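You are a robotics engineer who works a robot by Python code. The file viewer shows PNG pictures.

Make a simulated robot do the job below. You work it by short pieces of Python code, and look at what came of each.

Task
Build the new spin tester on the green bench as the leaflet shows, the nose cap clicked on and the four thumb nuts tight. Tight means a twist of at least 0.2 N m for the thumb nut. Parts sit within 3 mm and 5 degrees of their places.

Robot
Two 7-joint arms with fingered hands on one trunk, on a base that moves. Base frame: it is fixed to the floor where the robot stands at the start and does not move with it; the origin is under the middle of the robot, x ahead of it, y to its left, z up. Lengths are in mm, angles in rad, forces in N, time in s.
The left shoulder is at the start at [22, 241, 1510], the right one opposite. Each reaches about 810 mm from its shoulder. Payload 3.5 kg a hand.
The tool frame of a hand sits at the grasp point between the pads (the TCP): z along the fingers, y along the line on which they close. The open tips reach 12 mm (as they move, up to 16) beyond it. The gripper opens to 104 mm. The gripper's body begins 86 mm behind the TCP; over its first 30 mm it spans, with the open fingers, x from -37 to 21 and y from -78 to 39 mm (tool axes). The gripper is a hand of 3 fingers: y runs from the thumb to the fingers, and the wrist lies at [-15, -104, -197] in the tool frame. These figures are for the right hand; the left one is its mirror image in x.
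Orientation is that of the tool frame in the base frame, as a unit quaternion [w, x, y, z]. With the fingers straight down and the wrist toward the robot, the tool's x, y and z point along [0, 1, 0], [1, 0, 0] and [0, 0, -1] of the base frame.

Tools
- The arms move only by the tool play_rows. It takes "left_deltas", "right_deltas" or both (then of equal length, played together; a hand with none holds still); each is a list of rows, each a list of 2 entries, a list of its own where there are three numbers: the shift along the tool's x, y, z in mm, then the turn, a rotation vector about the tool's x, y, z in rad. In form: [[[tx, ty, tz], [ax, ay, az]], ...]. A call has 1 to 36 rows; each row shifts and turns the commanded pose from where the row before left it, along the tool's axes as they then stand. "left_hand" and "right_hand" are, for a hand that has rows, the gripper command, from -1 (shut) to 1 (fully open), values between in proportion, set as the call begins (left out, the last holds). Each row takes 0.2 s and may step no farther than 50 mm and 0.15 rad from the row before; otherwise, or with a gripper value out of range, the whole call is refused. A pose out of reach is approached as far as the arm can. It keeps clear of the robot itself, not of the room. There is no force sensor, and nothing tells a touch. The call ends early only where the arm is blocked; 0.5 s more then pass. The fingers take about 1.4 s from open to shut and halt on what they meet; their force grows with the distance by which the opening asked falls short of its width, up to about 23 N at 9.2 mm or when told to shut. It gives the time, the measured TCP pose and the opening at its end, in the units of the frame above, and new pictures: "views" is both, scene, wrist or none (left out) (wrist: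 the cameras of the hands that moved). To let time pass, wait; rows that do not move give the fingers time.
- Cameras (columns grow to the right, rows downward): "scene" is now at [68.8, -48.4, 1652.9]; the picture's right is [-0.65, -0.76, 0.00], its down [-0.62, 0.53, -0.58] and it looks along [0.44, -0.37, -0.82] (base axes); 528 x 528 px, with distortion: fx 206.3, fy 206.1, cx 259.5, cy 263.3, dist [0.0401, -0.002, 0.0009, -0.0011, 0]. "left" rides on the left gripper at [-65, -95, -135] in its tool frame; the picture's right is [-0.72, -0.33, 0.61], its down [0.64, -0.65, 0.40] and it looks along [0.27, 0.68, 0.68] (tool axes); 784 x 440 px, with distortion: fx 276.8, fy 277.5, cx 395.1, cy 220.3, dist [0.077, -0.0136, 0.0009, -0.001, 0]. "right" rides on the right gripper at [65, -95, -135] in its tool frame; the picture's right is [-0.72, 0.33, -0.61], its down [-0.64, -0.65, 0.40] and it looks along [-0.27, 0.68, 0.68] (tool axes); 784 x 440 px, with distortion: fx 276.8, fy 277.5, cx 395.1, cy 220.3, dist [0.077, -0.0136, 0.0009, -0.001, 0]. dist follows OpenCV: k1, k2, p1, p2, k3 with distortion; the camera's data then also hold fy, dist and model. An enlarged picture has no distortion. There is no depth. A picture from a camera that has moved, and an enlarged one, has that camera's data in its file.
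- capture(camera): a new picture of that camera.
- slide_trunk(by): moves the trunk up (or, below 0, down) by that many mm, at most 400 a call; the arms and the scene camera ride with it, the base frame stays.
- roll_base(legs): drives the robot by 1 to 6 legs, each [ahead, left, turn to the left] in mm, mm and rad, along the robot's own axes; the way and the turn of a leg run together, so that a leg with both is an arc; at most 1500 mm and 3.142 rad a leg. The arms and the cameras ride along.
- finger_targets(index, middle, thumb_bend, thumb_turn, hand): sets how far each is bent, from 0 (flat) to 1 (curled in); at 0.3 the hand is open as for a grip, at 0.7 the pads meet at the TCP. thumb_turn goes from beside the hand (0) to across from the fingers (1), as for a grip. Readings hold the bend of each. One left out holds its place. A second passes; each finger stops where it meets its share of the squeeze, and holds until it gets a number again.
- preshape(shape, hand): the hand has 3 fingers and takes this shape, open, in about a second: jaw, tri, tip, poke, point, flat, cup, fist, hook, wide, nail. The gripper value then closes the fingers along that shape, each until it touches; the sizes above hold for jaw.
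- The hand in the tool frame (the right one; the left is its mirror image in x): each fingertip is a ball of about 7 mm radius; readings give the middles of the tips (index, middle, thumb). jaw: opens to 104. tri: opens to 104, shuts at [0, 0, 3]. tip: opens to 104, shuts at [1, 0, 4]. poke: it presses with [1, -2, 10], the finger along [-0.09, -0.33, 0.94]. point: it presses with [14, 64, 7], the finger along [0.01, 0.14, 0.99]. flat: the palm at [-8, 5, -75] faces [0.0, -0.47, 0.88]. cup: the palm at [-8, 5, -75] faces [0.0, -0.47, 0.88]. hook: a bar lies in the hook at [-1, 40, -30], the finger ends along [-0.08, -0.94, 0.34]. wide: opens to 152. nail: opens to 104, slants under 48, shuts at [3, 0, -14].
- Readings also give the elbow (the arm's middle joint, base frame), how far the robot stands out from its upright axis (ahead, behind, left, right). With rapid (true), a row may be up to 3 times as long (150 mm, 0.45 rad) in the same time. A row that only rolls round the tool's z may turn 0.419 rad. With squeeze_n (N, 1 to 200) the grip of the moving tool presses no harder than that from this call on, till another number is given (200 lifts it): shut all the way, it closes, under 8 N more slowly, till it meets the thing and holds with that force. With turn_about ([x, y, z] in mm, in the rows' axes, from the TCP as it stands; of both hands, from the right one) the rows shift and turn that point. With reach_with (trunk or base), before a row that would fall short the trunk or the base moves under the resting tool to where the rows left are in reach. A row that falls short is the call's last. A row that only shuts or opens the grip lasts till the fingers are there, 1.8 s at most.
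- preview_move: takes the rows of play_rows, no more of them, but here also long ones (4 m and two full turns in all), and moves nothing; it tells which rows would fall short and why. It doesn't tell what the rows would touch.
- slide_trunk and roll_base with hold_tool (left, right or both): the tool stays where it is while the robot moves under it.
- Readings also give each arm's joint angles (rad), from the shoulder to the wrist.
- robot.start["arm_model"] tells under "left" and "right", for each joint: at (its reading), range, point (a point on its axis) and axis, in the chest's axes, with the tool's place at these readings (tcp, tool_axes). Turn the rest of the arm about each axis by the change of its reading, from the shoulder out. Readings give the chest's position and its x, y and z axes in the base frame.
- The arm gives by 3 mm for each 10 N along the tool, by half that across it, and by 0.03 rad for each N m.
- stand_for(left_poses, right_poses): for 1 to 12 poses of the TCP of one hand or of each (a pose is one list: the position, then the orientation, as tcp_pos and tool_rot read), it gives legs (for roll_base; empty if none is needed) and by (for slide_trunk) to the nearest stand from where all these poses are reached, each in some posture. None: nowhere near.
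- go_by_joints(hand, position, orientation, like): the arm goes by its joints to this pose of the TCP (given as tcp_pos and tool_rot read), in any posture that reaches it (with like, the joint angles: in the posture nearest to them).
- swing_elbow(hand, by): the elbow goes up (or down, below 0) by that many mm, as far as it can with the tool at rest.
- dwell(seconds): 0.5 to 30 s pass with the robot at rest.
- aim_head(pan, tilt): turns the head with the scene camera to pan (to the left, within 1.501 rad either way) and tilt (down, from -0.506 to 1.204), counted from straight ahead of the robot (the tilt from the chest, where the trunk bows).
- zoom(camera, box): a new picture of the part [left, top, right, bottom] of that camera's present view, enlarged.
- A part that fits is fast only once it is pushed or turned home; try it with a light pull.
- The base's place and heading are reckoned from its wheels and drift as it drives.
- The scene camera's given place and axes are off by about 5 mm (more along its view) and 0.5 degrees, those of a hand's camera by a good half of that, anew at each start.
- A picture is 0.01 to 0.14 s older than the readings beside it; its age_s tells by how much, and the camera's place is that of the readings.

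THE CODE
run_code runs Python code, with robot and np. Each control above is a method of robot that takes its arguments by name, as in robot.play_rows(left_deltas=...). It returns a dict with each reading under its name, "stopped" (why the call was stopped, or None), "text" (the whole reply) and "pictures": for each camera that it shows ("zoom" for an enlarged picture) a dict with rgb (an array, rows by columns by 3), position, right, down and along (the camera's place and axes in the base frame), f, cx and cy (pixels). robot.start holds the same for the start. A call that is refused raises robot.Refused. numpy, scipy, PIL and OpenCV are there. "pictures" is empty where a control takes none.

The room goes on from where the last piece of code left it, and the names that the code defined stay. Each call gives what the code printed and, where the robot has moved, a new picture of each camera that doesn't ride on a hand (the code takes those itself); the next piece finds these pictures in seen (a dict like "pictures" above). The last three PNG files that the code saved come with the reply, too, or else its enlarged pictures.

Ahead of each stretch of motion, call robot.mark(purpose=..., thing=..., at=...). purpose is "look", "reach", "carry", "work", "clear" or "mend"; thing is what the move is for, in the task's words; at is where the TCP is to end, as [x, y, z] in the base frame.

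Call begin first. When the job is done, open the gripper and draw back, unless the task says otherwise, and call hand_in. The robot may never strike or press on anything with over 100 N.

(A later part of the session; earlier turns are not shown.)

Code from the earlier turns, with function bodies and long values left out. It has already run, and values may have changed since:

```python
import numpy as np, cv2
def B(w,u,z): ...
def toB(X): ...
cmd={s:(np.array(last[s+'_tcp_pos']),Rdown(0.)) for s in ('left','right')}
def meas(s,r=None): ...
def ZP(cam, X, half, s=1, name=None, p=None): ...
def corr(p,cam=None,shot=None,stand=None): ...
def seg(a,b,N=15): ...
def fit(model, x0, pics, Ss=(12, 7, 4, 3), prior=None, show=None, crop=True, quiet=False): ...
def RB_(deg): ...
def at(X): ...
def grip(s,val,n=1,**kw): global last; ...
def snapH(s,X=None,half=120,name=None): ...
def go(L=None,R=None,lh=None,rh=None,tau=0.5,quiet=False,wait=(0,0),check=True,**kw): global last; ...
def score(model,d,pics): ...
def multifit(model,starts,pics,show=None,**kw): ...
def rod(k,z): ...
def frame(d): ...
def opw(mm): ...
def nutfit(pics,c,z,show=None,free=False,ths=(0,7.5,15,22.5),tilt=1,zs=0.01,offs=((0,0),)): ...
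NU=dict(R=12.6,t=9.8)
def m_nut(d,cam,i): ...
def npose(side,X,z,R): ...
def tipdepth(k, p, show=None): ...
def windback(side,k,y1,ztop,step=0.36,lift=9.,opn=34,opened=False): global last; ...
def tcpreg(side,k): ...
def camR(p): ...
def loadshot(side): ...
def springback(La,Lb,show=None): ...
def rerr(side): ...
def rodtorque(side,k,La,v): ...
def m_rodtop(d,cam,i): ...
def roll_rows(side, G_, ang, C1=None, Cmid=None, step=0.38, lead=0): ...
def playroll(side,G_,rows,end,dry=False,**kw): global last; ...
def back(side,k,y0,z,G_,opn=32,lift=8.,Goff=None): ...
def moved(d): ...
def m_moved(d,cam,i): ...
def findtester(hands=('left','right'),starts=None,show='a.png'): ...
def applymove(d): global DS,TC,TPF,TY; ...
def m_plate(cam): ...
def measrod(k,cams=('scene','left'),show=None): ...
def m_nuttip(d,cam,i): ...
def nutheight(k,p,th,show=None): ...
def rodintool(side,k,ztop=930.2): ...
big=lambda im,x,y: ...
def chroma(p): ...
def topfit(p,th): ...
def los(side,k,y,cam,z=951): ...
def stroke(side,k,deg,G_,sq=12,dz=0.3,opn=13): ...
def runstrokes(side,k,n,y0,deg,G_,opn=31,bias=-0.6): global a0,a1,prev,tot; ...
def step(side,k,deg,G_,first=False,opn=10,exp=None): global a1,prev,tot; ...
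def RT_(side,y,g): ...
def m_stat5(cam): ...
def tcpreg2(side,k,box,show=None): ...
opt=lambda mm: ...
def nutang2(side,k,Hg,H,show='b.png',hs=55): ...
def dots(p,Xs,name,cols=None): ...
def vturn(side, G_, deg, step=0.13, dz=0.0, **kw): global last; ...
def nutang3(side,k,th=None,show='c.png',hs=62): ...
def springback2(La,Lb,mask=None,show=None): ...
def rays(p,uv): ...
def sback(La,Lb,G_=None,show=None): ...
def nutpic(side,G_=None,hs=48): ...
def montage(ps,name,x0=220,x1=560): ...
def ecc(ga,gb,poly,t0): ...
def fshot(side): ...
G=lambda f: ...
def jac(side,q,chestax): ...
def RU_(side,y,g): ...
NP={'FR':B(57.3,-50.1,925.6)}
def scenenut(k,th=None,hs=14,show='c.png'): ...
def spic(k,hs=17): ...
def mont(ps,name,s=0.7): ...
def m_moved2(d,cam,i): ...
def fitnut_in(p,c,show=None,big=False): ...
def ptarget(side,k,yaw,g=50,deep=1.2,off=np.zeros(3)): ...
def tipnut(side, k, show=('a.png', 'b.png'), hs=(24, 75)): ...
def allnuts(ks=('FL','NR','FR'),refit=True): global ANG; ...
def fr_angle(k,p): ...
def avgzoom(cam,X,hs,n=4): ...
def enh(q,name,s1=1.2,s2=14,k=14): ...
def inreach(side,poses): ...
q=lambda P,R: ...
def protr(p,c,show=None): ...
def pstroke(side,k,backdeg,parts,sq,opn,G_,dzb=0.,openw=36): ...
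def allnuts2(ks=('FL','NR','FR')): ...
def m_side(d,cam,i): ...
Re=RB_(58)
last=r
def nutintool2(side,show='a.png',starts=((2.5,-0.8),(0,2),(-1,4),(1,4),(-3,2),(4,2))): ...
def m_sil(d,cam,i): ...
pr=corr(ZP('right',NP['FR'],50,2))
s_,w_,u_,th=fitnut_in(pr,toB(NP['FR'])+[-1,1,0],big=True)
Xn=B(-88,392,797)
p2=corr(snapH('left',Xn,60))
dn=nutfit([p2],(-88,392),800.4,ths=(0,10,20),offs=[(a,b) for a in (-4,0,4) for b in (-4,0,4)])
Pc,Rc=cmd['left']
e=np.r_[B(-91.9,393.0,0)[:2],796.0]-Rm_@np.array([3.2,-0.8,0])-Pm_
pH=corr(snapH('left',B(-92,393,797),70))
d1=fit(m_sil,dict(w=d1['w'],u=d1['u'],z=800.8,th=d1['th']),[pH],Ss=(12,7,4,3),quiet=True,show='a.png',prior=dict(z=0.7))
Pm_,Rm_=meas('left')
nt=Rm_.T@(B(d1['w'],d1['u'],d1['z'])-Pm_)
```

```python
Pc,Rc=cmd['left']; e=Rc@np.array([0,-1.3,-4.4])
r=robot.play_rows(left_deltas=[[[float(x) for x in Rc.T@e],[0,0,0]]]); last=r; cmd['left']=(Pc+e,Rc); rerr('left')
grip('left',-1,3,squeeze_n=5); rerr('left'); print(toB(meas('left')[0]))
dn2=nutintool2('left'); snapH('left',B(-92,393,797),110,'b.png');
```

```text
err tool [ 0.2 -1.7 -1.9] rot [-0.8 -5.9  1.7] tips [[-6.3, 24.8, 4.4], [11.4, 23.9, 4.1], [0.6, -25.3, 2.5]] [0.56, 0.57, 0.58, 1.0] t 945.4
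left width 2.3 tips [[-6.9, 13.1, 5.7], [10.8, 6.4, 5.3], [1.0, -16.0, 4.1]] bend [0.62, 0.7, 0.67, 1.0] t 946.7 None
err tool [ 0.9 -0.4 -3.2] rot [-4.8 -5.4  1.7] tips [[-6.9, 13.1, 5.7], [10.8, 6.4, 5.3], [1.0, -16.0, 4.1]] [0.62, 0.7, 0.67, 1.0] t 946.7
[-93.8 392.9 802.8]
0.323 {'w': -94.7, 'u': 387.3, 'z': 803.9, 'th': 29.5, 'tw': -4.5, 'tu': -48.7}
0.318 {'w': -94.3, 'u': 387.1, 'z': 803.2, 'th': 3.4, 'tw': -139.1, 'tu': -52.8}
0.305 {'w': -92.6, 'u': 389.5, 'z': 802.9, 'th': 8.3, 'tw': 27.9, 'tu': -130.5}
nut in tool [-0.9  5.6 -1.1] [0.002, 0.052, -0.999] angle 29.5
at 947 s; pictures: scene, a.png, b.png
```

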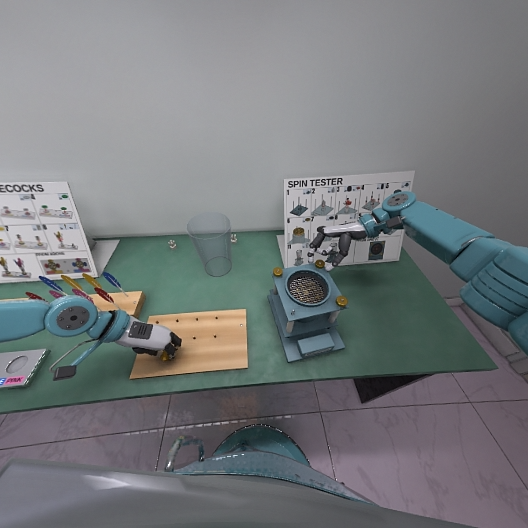

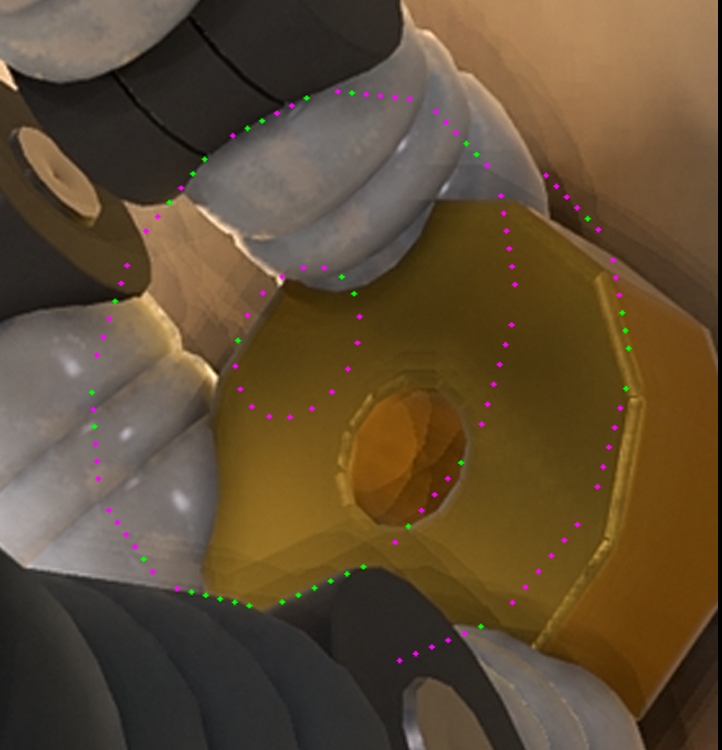

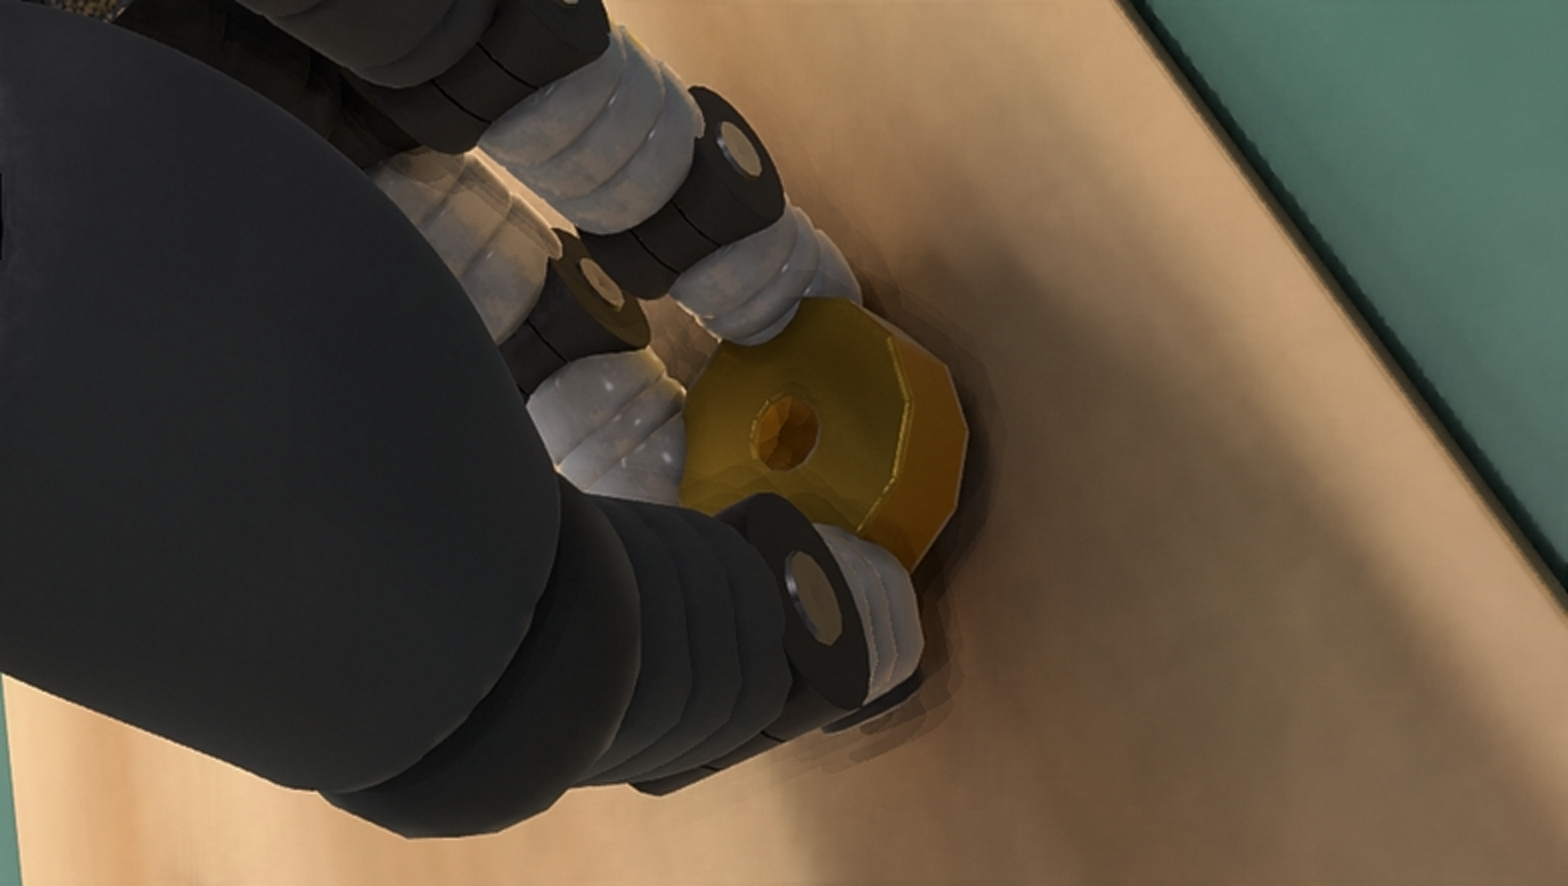

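```python
Pc,Rc=cmd['left']; go([(Pc+[0,0,12],Rc,20)],None,tau=0.3,quiet=True); rerr('left'); print(last['left_width'],toB(meas('left')[0]))
snapH('left',B(-92,393,800),130,'b.png'); ZP('scene',B(-92,393,800),22,1,'a.png');
```

```text
5 rows: ['every row is in reach']
err tool [-0.8  0.3  0.1] rot [ 1.4 -4.2 -0.3] tips [[-6.1, 7.2, 4.3], [11.2, 5.0, 2.9], [0.0, -3.1, 1.0]] [0.7, 0.71, 0.73, 1.0] t 948.1
1.6 [-95.5 392.2 811.5]
at 949 s; pictures: scene, b.png, a.png
```

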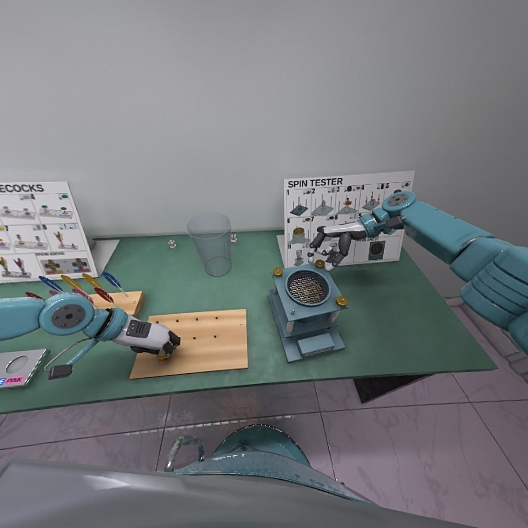

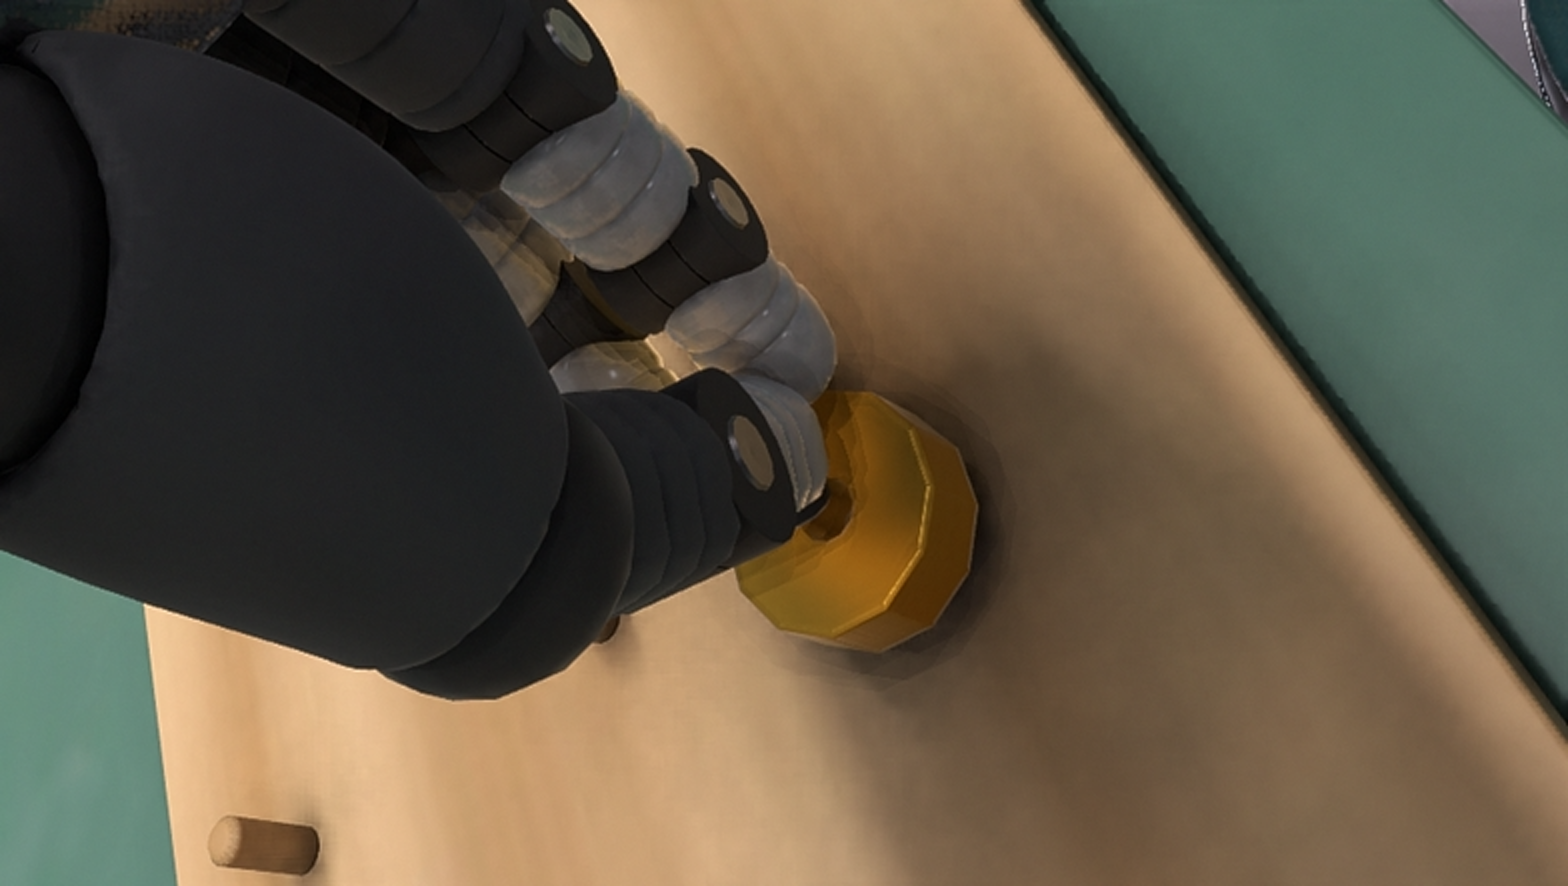

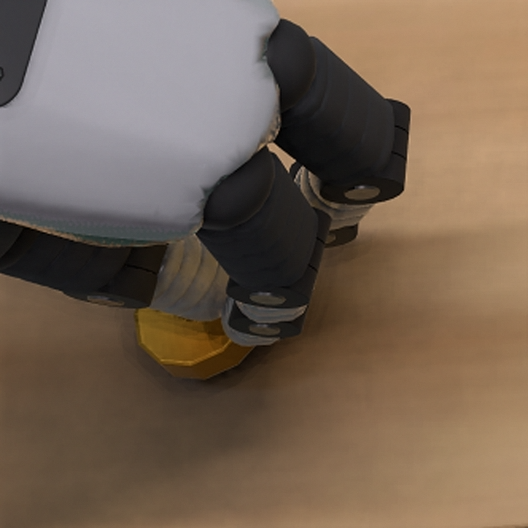

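```python
Pc,Rc=cmd['left']; robot.mark(purpose='mend',thing='thumb nut (fourth): nail pinch',at=at(Pc+[0,0,-20]))
go([(Pc+[0,0,14],Rc,50)],None,tau=0.2,quiet=True)
r=robot.preshape(shape='nail',hand='left'); last=r; print(r['left_fingertips'],r['left_bend'])
grip('left',opt(38),1); rerr('left')
p2=corr(snapH('left',B(-95,392,797),60)); dn=nutfit([p2],(-96,392),800.8,ths=(0,10,20),offs=[(a,b) for a in (-4,0,4) for b in (-4,0,4)],show='a.png')
Pm_,Rm_=meas('left'); print('nut in tool',(Rm_.T@(B(dn['w'],dn['u'],800.8)-Pm_)).round(1)); snapH('left',None,160,'b.png'); ZP('right',Pm_,40,1,'c.png');
```

```text
3 rows: ['every row is in reach']
[[-0.7, 54.0, 3.6], [9.3, -5.7, -44.8], [-0.2, -57.2, 2.3]] [0.33, 0.92, 0.34, 0.98]
left width 38.7 tips [[-1.6, 24.7, -14.0], [9.1, -3.1, -48.2], [-0.8, -26.8, -15.0]] bend [0.68, 0.93, 0.44, 1.0] t 952.4 None
err tool [-0.4 -0.8 -0.8] rot [-0.6 -4.   1.7] tips [[-1.6, 24.7, -14.0], [9.1, -3.1, -48.2], [-0.8, -26.8, -15.0]] [0.68, 0.93, 0.44, 1.0] t 952.4
0.211 {'w': -91.0, 'u': 396.7, 'z': 800.8, 'th': 36.8, 'tw': -0.1, 'tu': 0.1}
0.171 {'w': -91.3, 'u': 396.4, 'z': 800.8, 'th': -2.8, 'tw': -0.1, 'tu': -0.1}
0.156 {'w': -91.0, 'u': 396.3, 'z': 800.8, 'th': 9.0, 'tw': 0.1, 'tu': -0.0}
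nut in tool [ 4.  -3.4 25.6]
at 952 s; pictures: scene, a.png, b.png, c.png
```

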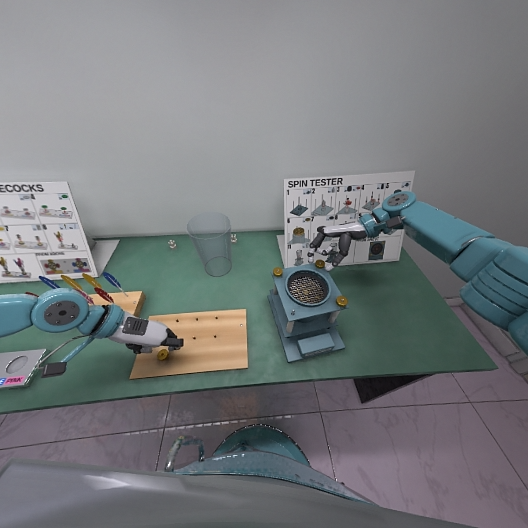

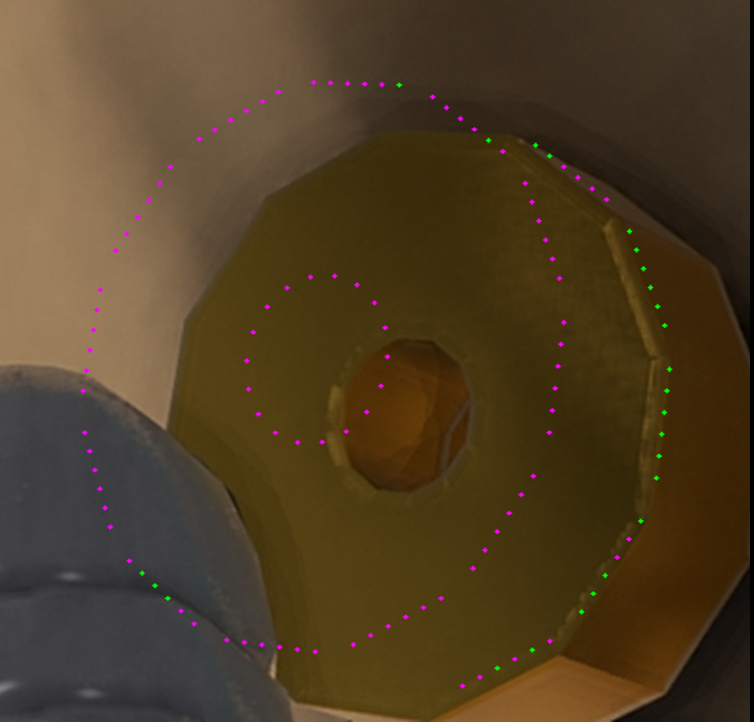

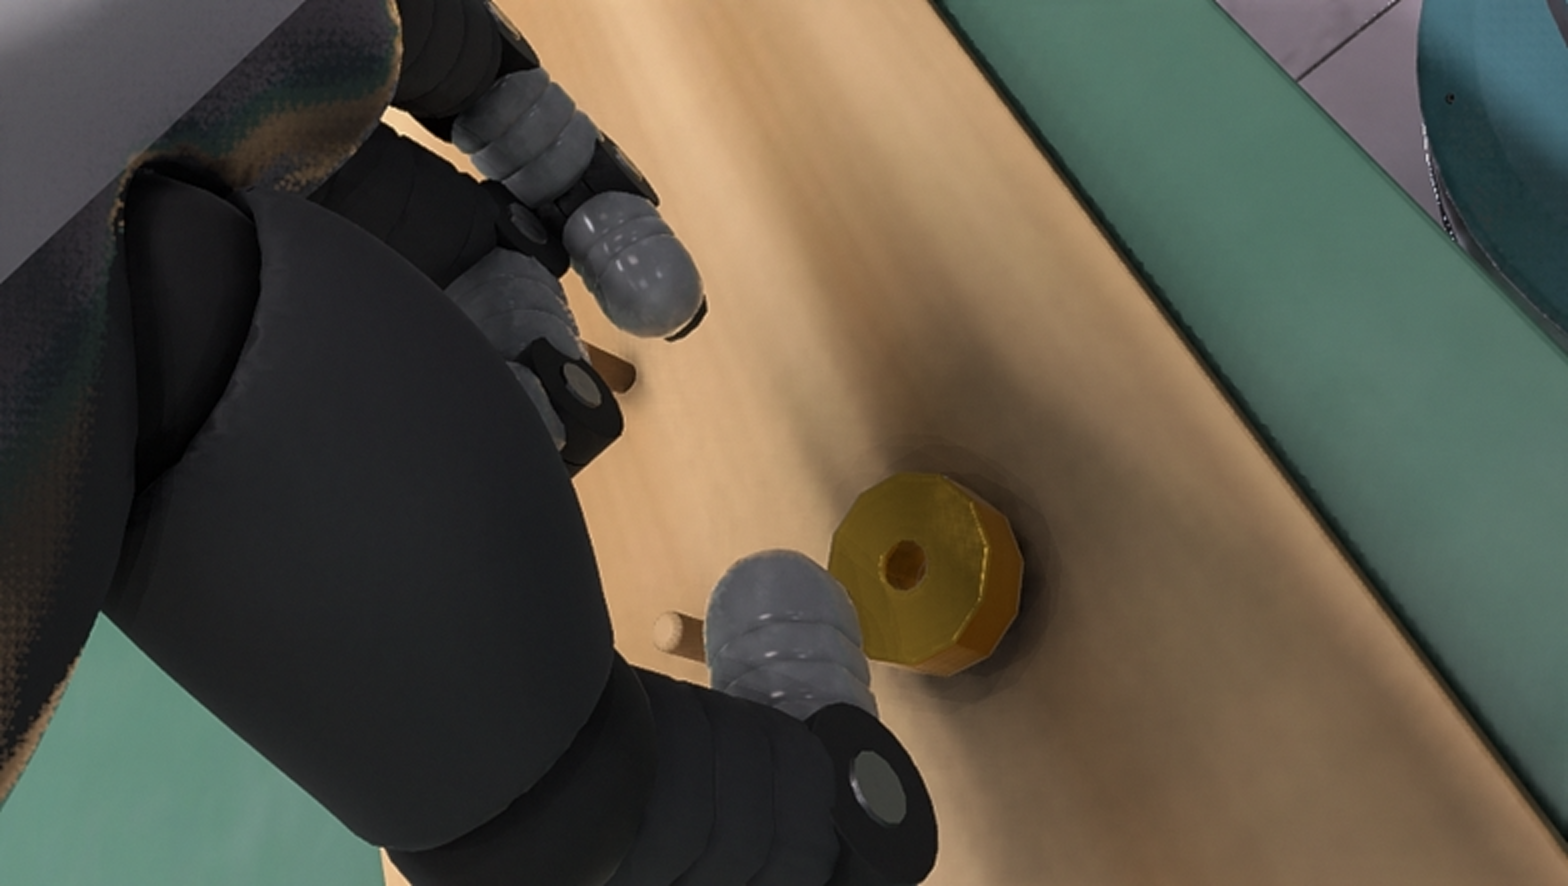

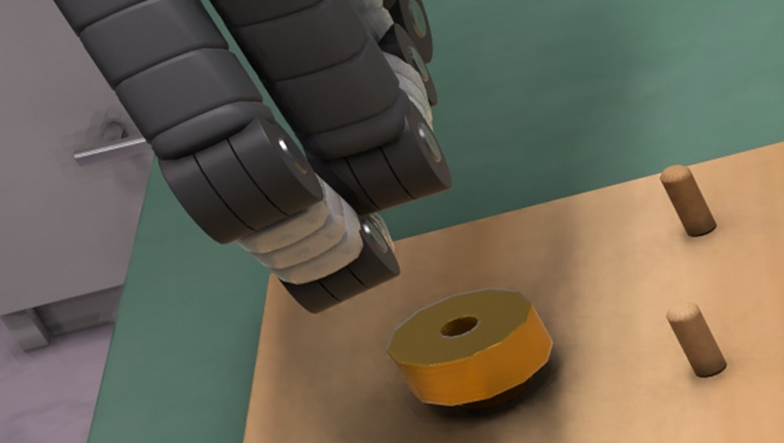

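```python
p2=corr(snapH('left',B(-96,399,797),65)); dn=nutfit([p2],(-96,399),800.8,ths=(0,10,20),offs=[(a,b) for a in (-3,0,3) for b in (-3,0,3)],show='a.png')
Pm_,Rm_=meas('left'); Pc,Rc=cmd['left']; print('nut in tool',(Rm_.T@(B(dn['w'],dn['u'],800.8)-Pm_)).round(1))
assert score(m_nut,dn,[p2])>0.4
GNL=np.array([-1.2,-1.0,0]); e=np.r_[B(dn['w'],dn['u'],0)[:2],781.0]-Rm_@GNL-Pm_; print(e.round(1))
robot.mark(purpose='reach',thing='thumb nut (fourth)',at=at(Pc+e))
go([(Pc+e*[1,1,0]+[0,0,-16],Rc,50),(Pc+e+[0,0,6],Rc,50),(Pc+e,Rc,20)],None,tau=0.3,quiet=True); rerr('left'); print(toB(meas('left')[0]))
snapH('left',B(-96,399,797),130,'b.png'); ZP('right',B(-96,399,800),30,1,'c.png');
```

```text
0.602 {'w': -93.5, 'u': 401.6, 'z': 800.8, 'th': 6.6, 'tw': 0.9, 'tu': 0.3}
0.596 {'w': -93.5, 'u': 401.6, 'z': 800.8, 'th': 6.5, 'tw': 0.9, 'tu': 0.3}
0.596 {'w': -93.5, 'u': 401.6, 'z': 800.8, 'th': 6.5, 'tw': 1.0, 'tu': 0.3}
nut in tool [ 1.4 -8.3 25.6]
[  4.7   6.2 -45.4]
8 rows: ['every row is in reach']
err tool [-0.6 -0.  -2.1] rot [-2.5 -3.7  1.7] tips [[-1.8, 25.8, -14.4], [9.5, -2.8, -46.9], [-2.3, -27.1, -14.6]] [0.66, 0.93, 0.44, 1.0] t 954.2
[-92.6 399.8 782.3]
at 954 s; pictures: scene, a.png, b.png, c.png
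```

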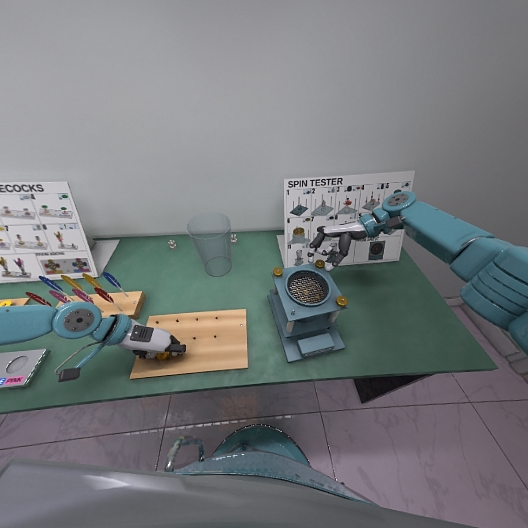

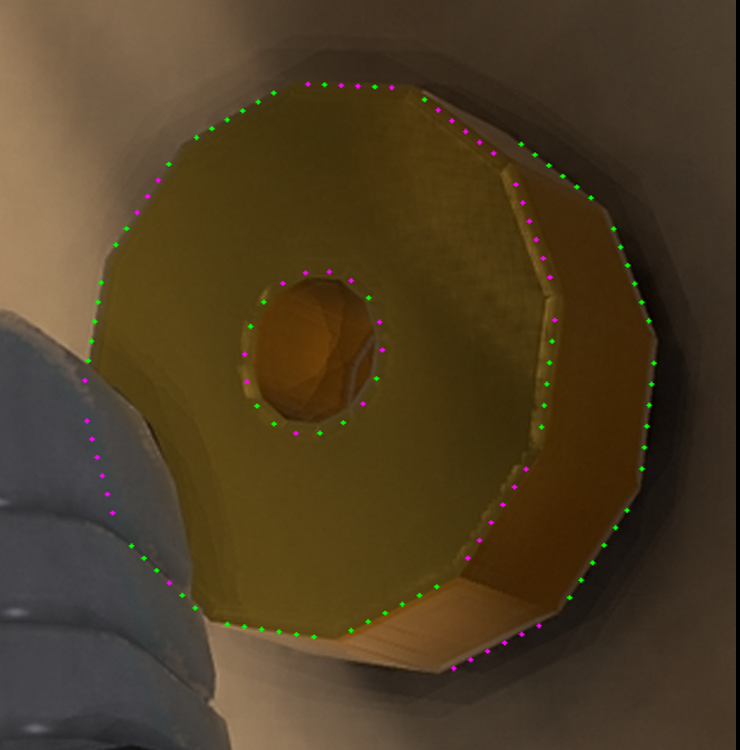

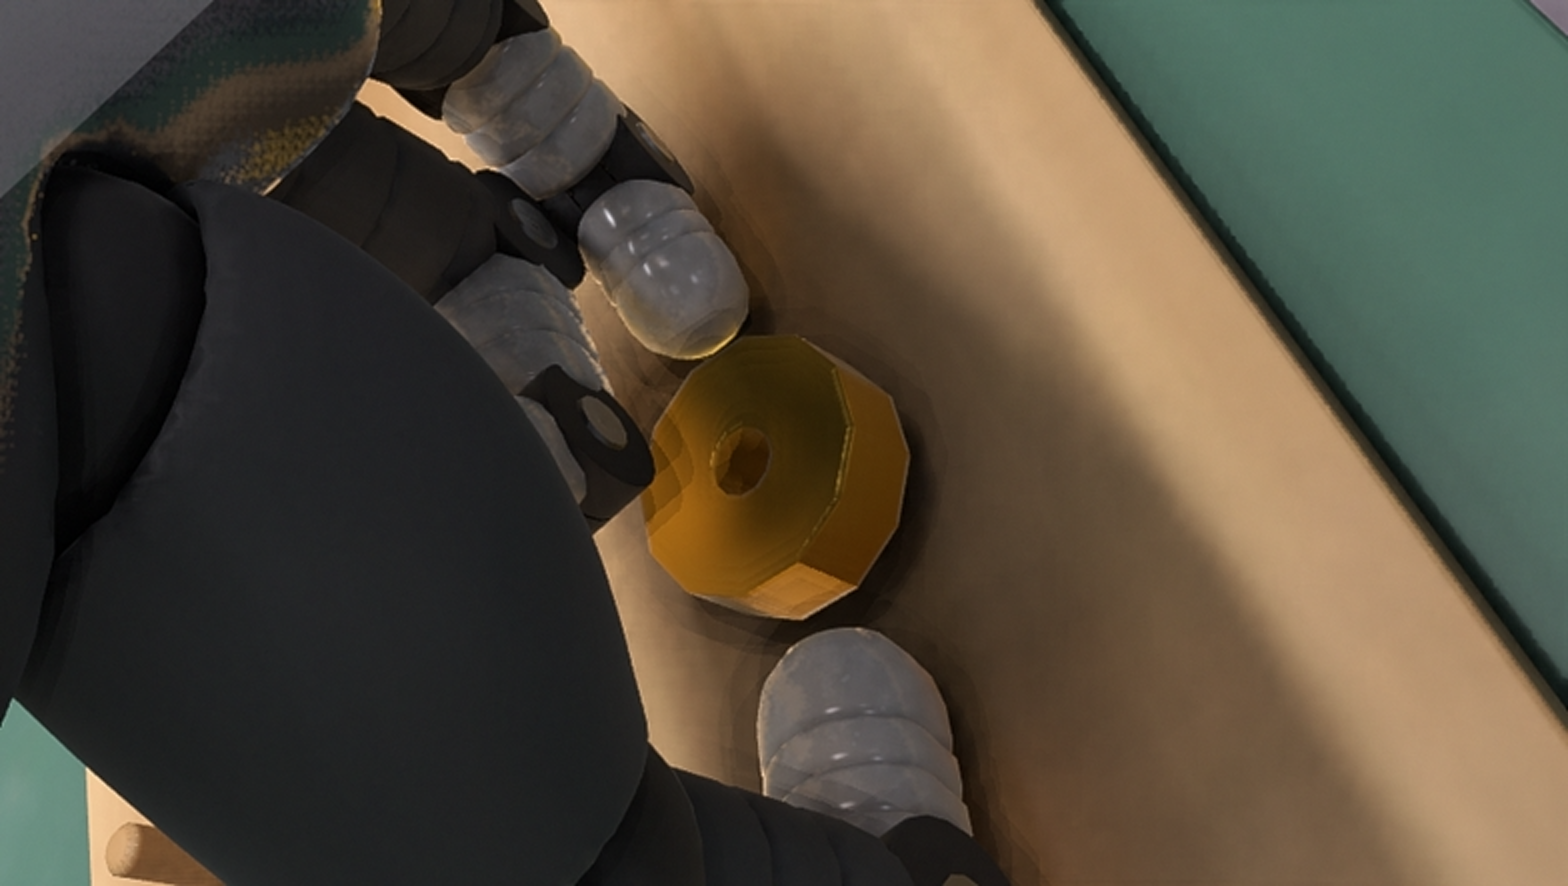

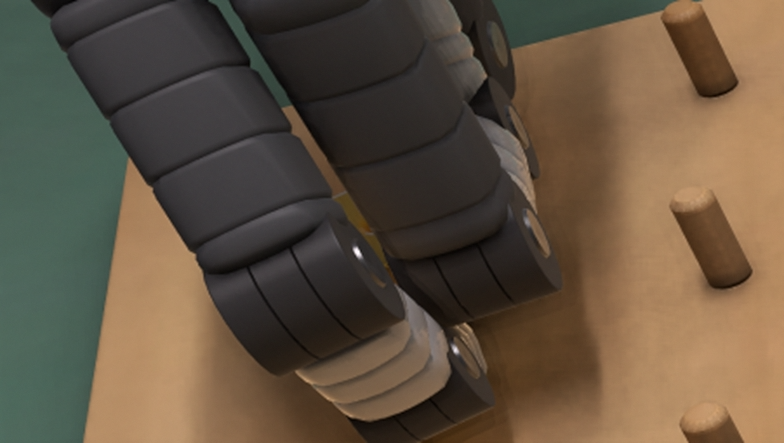

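```python
grip('left',opt(15),2,squeeze_n=6); rerr('left'); print(toB(meas('left')[0])); snapH('left',B(-96,399,797),110,'b.png');
```

```text
left width 20.0 tips [[-3.6, 15.7, -13.3], [9.2, -4.3, -48.1], [-1.6, -17.5, -14.9]] bend [0.73, 0.94, 0.5, 1.0] t 955.8 None
err tool [ 1.6 -0.6 -0.8] rot [-0.6 -4.   1.7] tips [[-3.6, 15.7, -13.3], [9.2, -4.3, -48.1], [-1.6, -17.5, -14.9]] [0.73, 0.94, 0.5, 1.0] t 955.8
[-90.4 400.4 781. ]
at 956 s; pictures: scene, b.png
```

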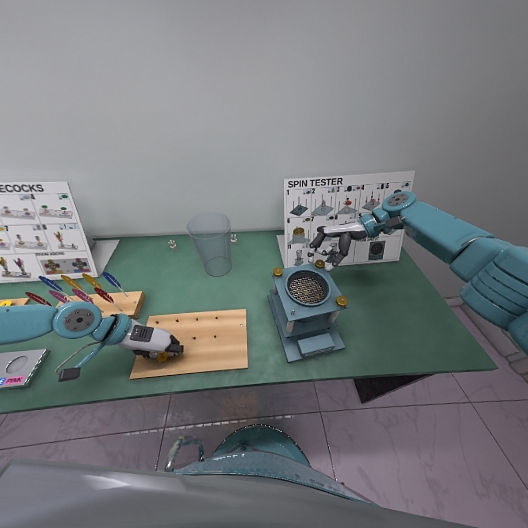

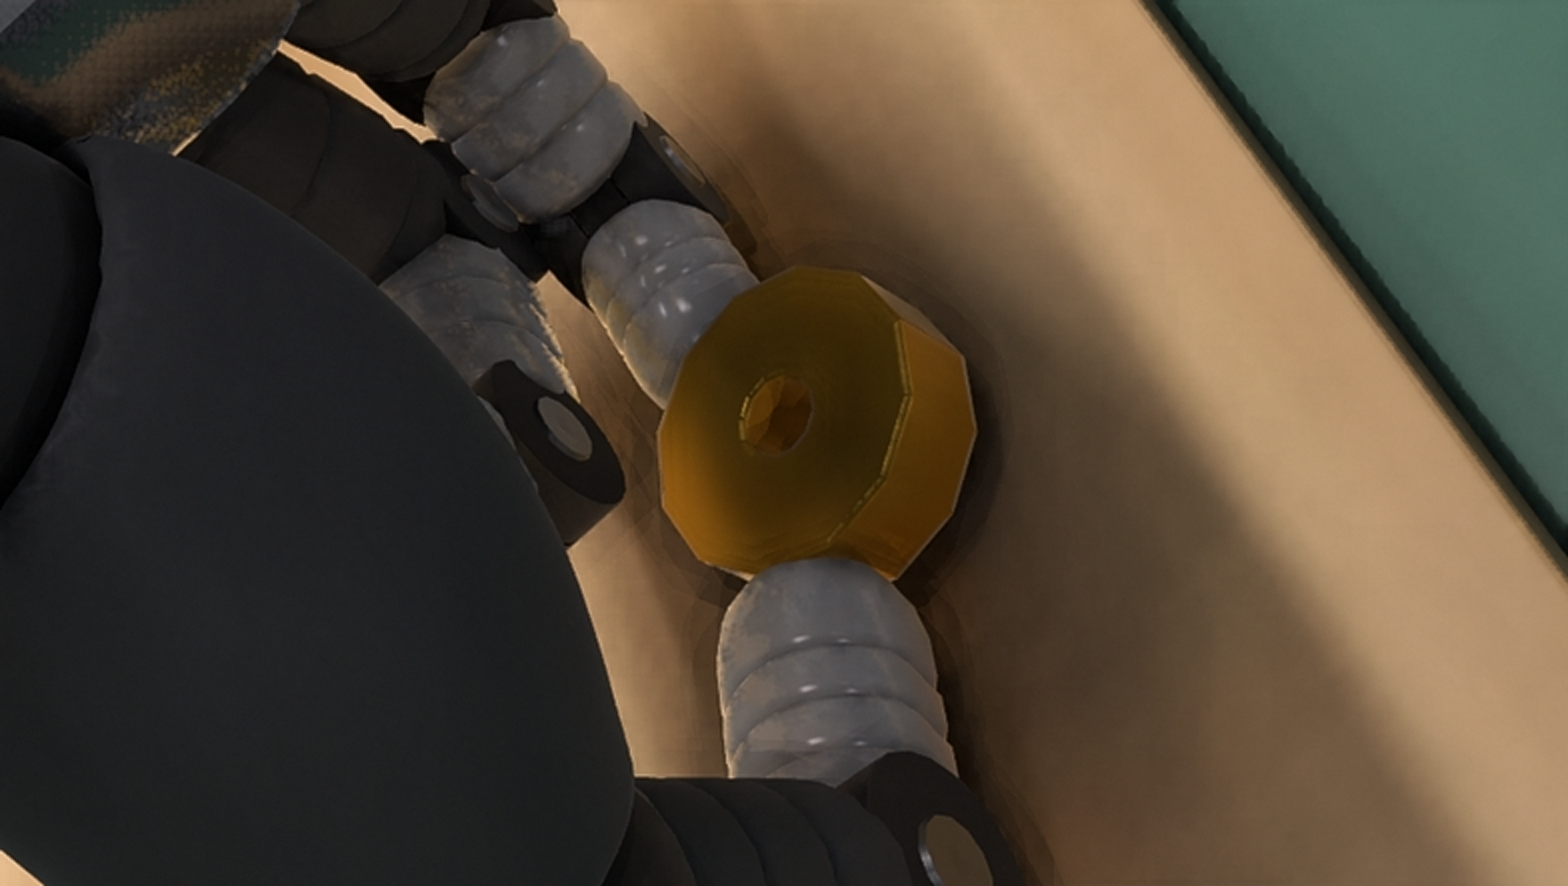

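```python
def nutintool3(side,c0,show='a.png',rng=3):
    Pm_,Rm_=meas(side); g=corr(snapH(side,Pm_+Rm_@np.array(c0,float),80)); st=[]
    for x in (-rng,0,rng):
        for y in (-rng,0,rng):
            c=toB(Pm_+Rm_@(np.array(c0,float)+[x,y,0])); st+=[dict(w=c[0],u=c[1],z=c[2],th=t,tw=0,tu=0) for t in (0,10,20)]
    dn=multifit(m_nut,st,[g],Ss=(30,20,12,7,4,3),prior=dict(tw=100,tu=100,z=3))
    dn=fit(m_sil,dn,[g],Ss=(10,7,4,3),quiet=True,show=show,prior=dict(tw=60,tu=60,z=3))
    X=frame(dn); print('nut in tool',(Rm_.T@(X[0]-Pm_)).round(1),np.round(Rm_.T@X[3],3).tolist(),'top z %.1f angle %.1f'%(dn['z'],dn['th']%30)); return dn
dn2=nutintool3('left',(-5,-1,-21))
robot.mark(purpose='carry',thing='thumb nut (fourth) onto the near-left rod',at=at(npose('left',rod('NL',0),915,Re)))
Pc,Rc=cmd['left']; go([(Pc+[0,0,16],Rc,40)],None,tau=0.2,quiet=True); rerr('left'); print(last['left_width'])
snapH('left',None,130,'b.png'); dn2=nutintool3('left',(-5,-1,-21),show='c.png')
```

```text
0.627 {'w': -101.0, 'u': 400.7, 'z': 803.0, 'th': 27.6, 'tw': 18.7, 'tu': -44.4}
0.623 {'w': -100.9, 'u': 400.7, 'z': 802.9, 'th': -2.5, 'tw': 35.8, 'tu': -14.0}
0.62 {'w': -101.6, 'u': 401.6, 'z': 804.4, 'th': -0.6, 'tw': -11.3, 'tu': -49.6}
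nut in tool [-10.3   0.4 -20.7] [-0.022, 0.009, -1.0] top z 801.7 angle 28.6
3 rows: ['every row is in reach']
err tool [-0.5 -0.7 -1.4] rot [-3.1 -7.6 -0.3] tips [[-2.9, 14.4, -13.7], [8.1, -4.2, -47.4], [-0.9, -15.3, -15.3]] [0.73, 0.93, 0.5, 1.0] t 956.7
15.3
0.286 {'w': -93.2, 'u': 398.0, 'z': 818.6, 'th': 20.4, 'tw': 2.8, 'tu': 60.4}
0.24 {'w': -99.5, 'u': 396.8, 'z': 816.4, 'th': -1.7, 'tw': -40.5, 'tu': 36.4}
0.238 {'w': -97.2, 'u': 404.2, 'z': 822.2, 'th': 28.6, 'tw': 62.6, 'tu': 28.9}
nut in tool [  0.4   3.2 -20. ] [0.03, -0.097, -0.995] top z 817.6 angle 10.3
at 957 s; pictures: scene, a.png, b.png, c.png
```

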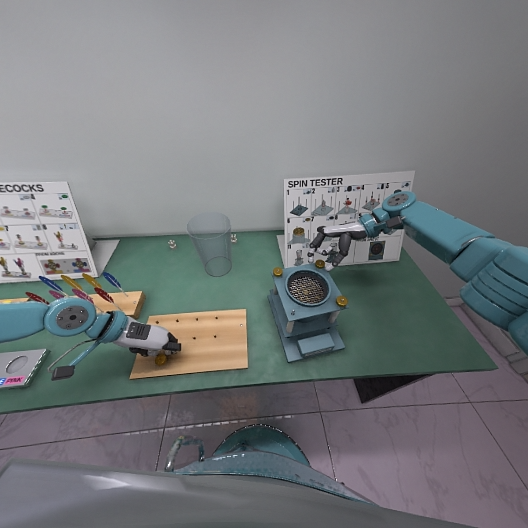

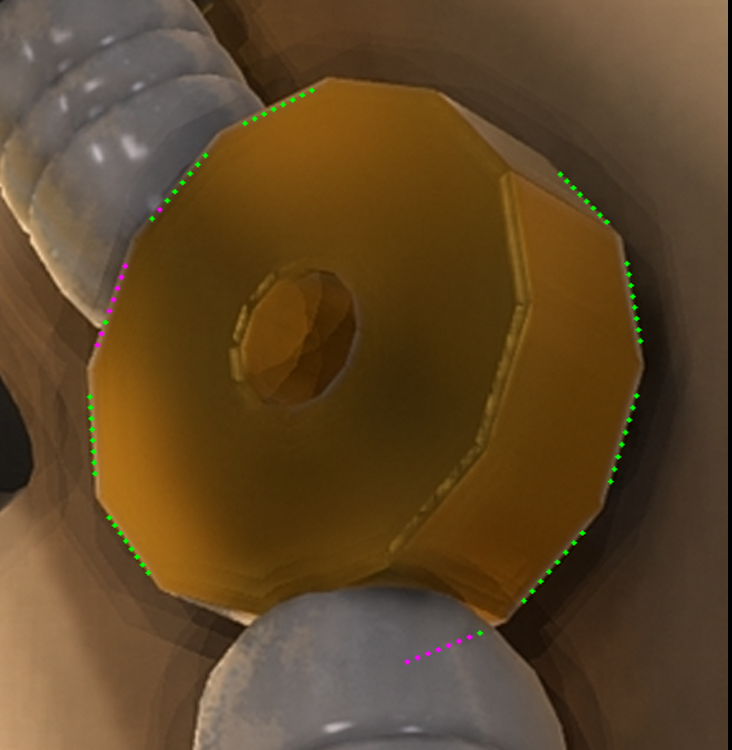

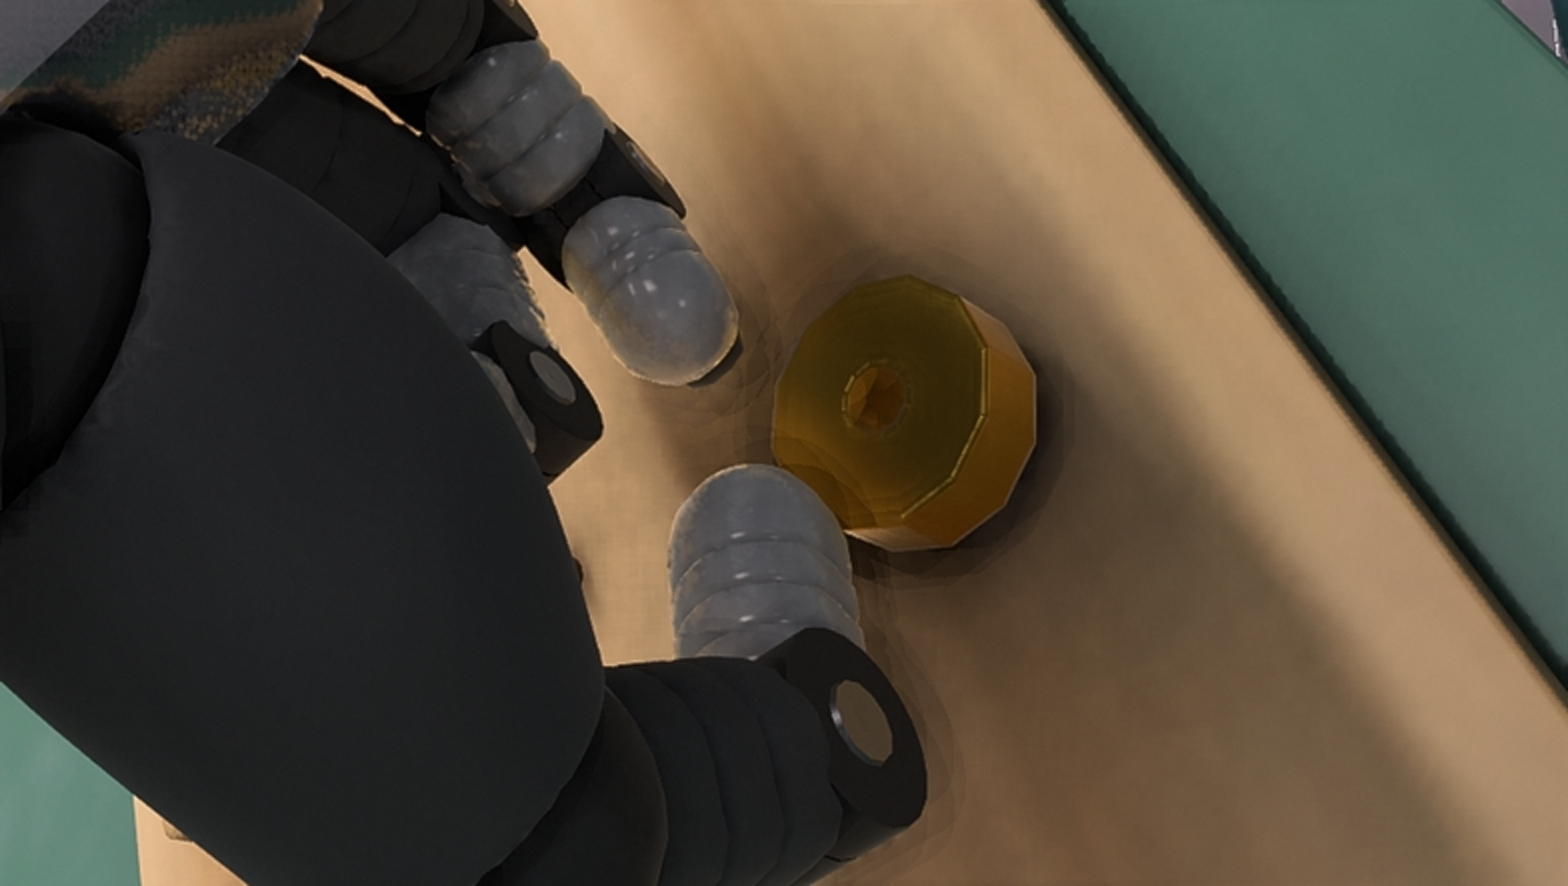

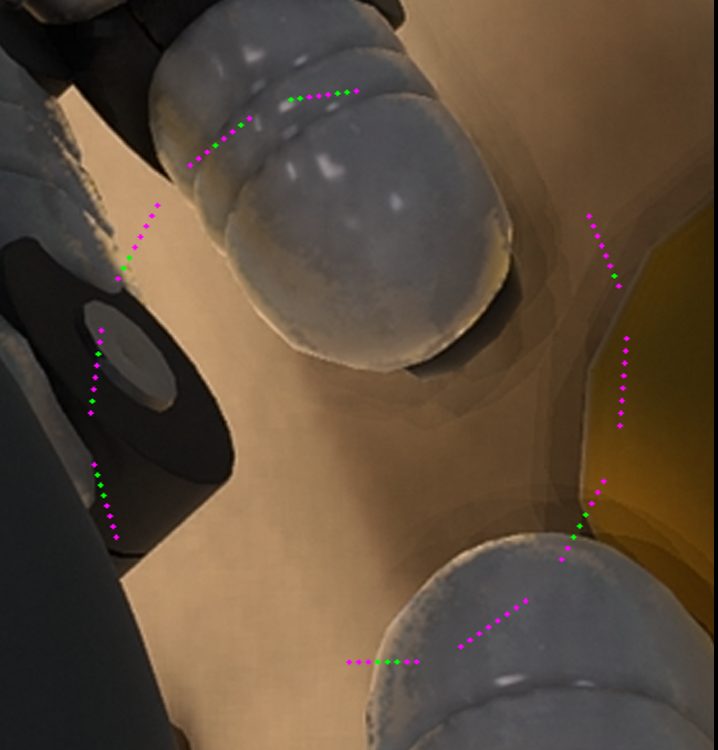

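```python
ZP('scene',rod('FR',925),22,2,'a.png'); ZP('right',rod('FR',925),110,1,'b.png'); rerr('right'); print(toB(meas('right')[0]),toB(cmd['right'][0]))
```

```text
err tool [ 0.8 -0.6 -0.1] rot [-0.   3.7  1.5] tips [[0.5, 24.6, 4.8], [-8.0, -3.2, -47.0], [1.2, -25.4, 2.3]] [0.56, 0.93, 0.55, 1.0] t 956.7
[ 68.  -23.3 929.4] [ 68.7 -23.2 928.8]
at 957 s; pictures: a.png, b.png
```

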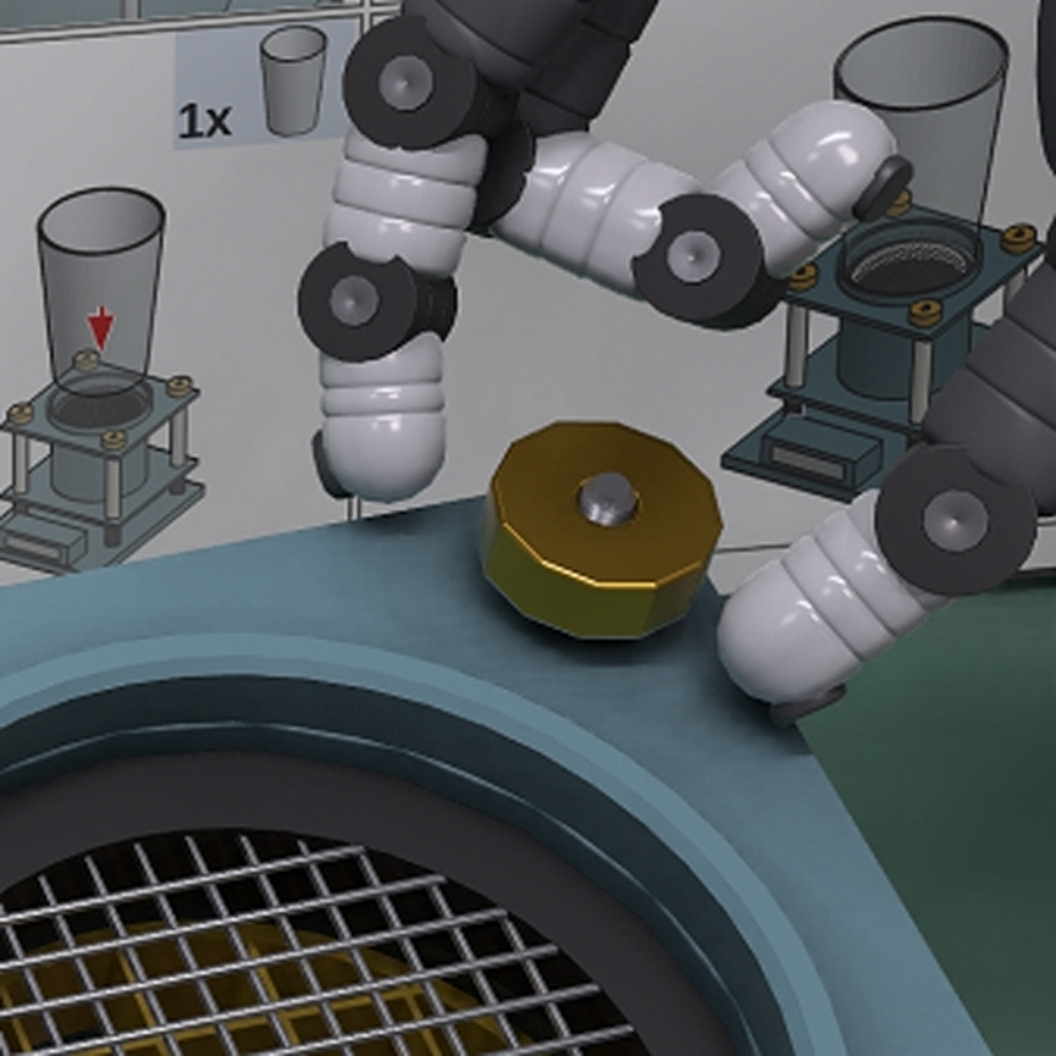

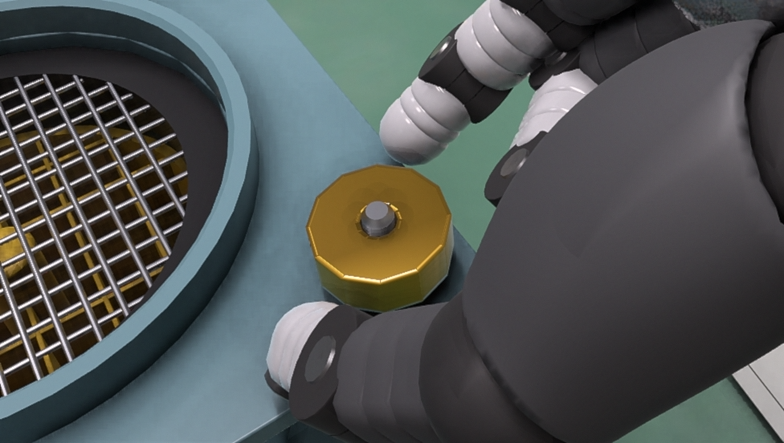

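```python
Pc,Rc=cmd['left']; Pr0,Rr0=cmd['right']
p2=corr(snapH('left',B(-103,400,797),70)); dn=nutfit([p2],(-103,400),800.8,ths=(0,10,20),offs=[(a,b) for a in (-4,0,4) for b in (-4,0,4)])
Rl=RB_(-70); Pl=np.r_[B(dn['w'],dn['u'],0)[:2],824]-Rl@np.array([2.5,-0.8,0])
robot.mark(purpose='mend',thing='thumb nut (fourth): grip it anew',at=at(Pl-[0,0,24]))
go([(Pc+[0,0,16],Rc,70),(Pl,Rl,50,0.7)],[(Pr0+[0,0,22],Rr0,40)],tau=0.3,quiet=True)
r=robot.preshape(shape='wide',hand='left'); last=r
grip('left',opw(38),1)
p2=corr(snapH('left',B(dn['w'],dn['u'],797),60)); dn=nutfit([p2],(dn['w'],dn['u']),800.8,ths=(dn['th'],),offs=[(a,b) for a in (-3,0,3) for b in (-3,0,3)],show='a.png')
Pm_,Rm_=meas('left'); print('nut in tool',(Rm_.T@(B(dn['w'],dn['u'],800.8)-Pm_)).round(1))
```

```text
0.533 {'w': -106.6, 'u': 404.6, 'z': 800.8, 'th': 15.2, 'tw': -0.1, 'tu': -0.6}
0.529 {'w': -106.6, 'u': 404.6, 'z': 800.8, 'th': 15.2, 'tw': -0.1, 'tu': -0.5}
0.528 {'w': -106.6, 'u': 404.6, 'z': 800.8, 'th': 15.3, 'tw': -0.1, 'tu': -0.4}
6 rows: ['every row is in reach']
left width 38.2 tips [[-6.0, 26.2, 4.1], [11.0, 26.8, 3.0], [0.2, -27.2, 2.7]] bend [0.56, 0.56, 0.55, 1.0] t 962.1 None
0.559 {'w': -107.3, 'u': 404.8, 'z': 800.8, 'th': 14.7, 'tw': -0.6, 'tu': -0.1}
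0.552 {'w': -107.3, 'u': 404.8, 'z': 800.8, 'th': 14.6, 'tw': -0.3, 'tu': -0.2}
0.356 {'w': -107.5, 'u': 402.6, 'z': 800.8, 'th': 13.6, 'tw': 0.1, 'tu': -0.2}
nut in tool [ 1.8 -1.5 23.8]
at 962 s; pictures: scene, a.png
```

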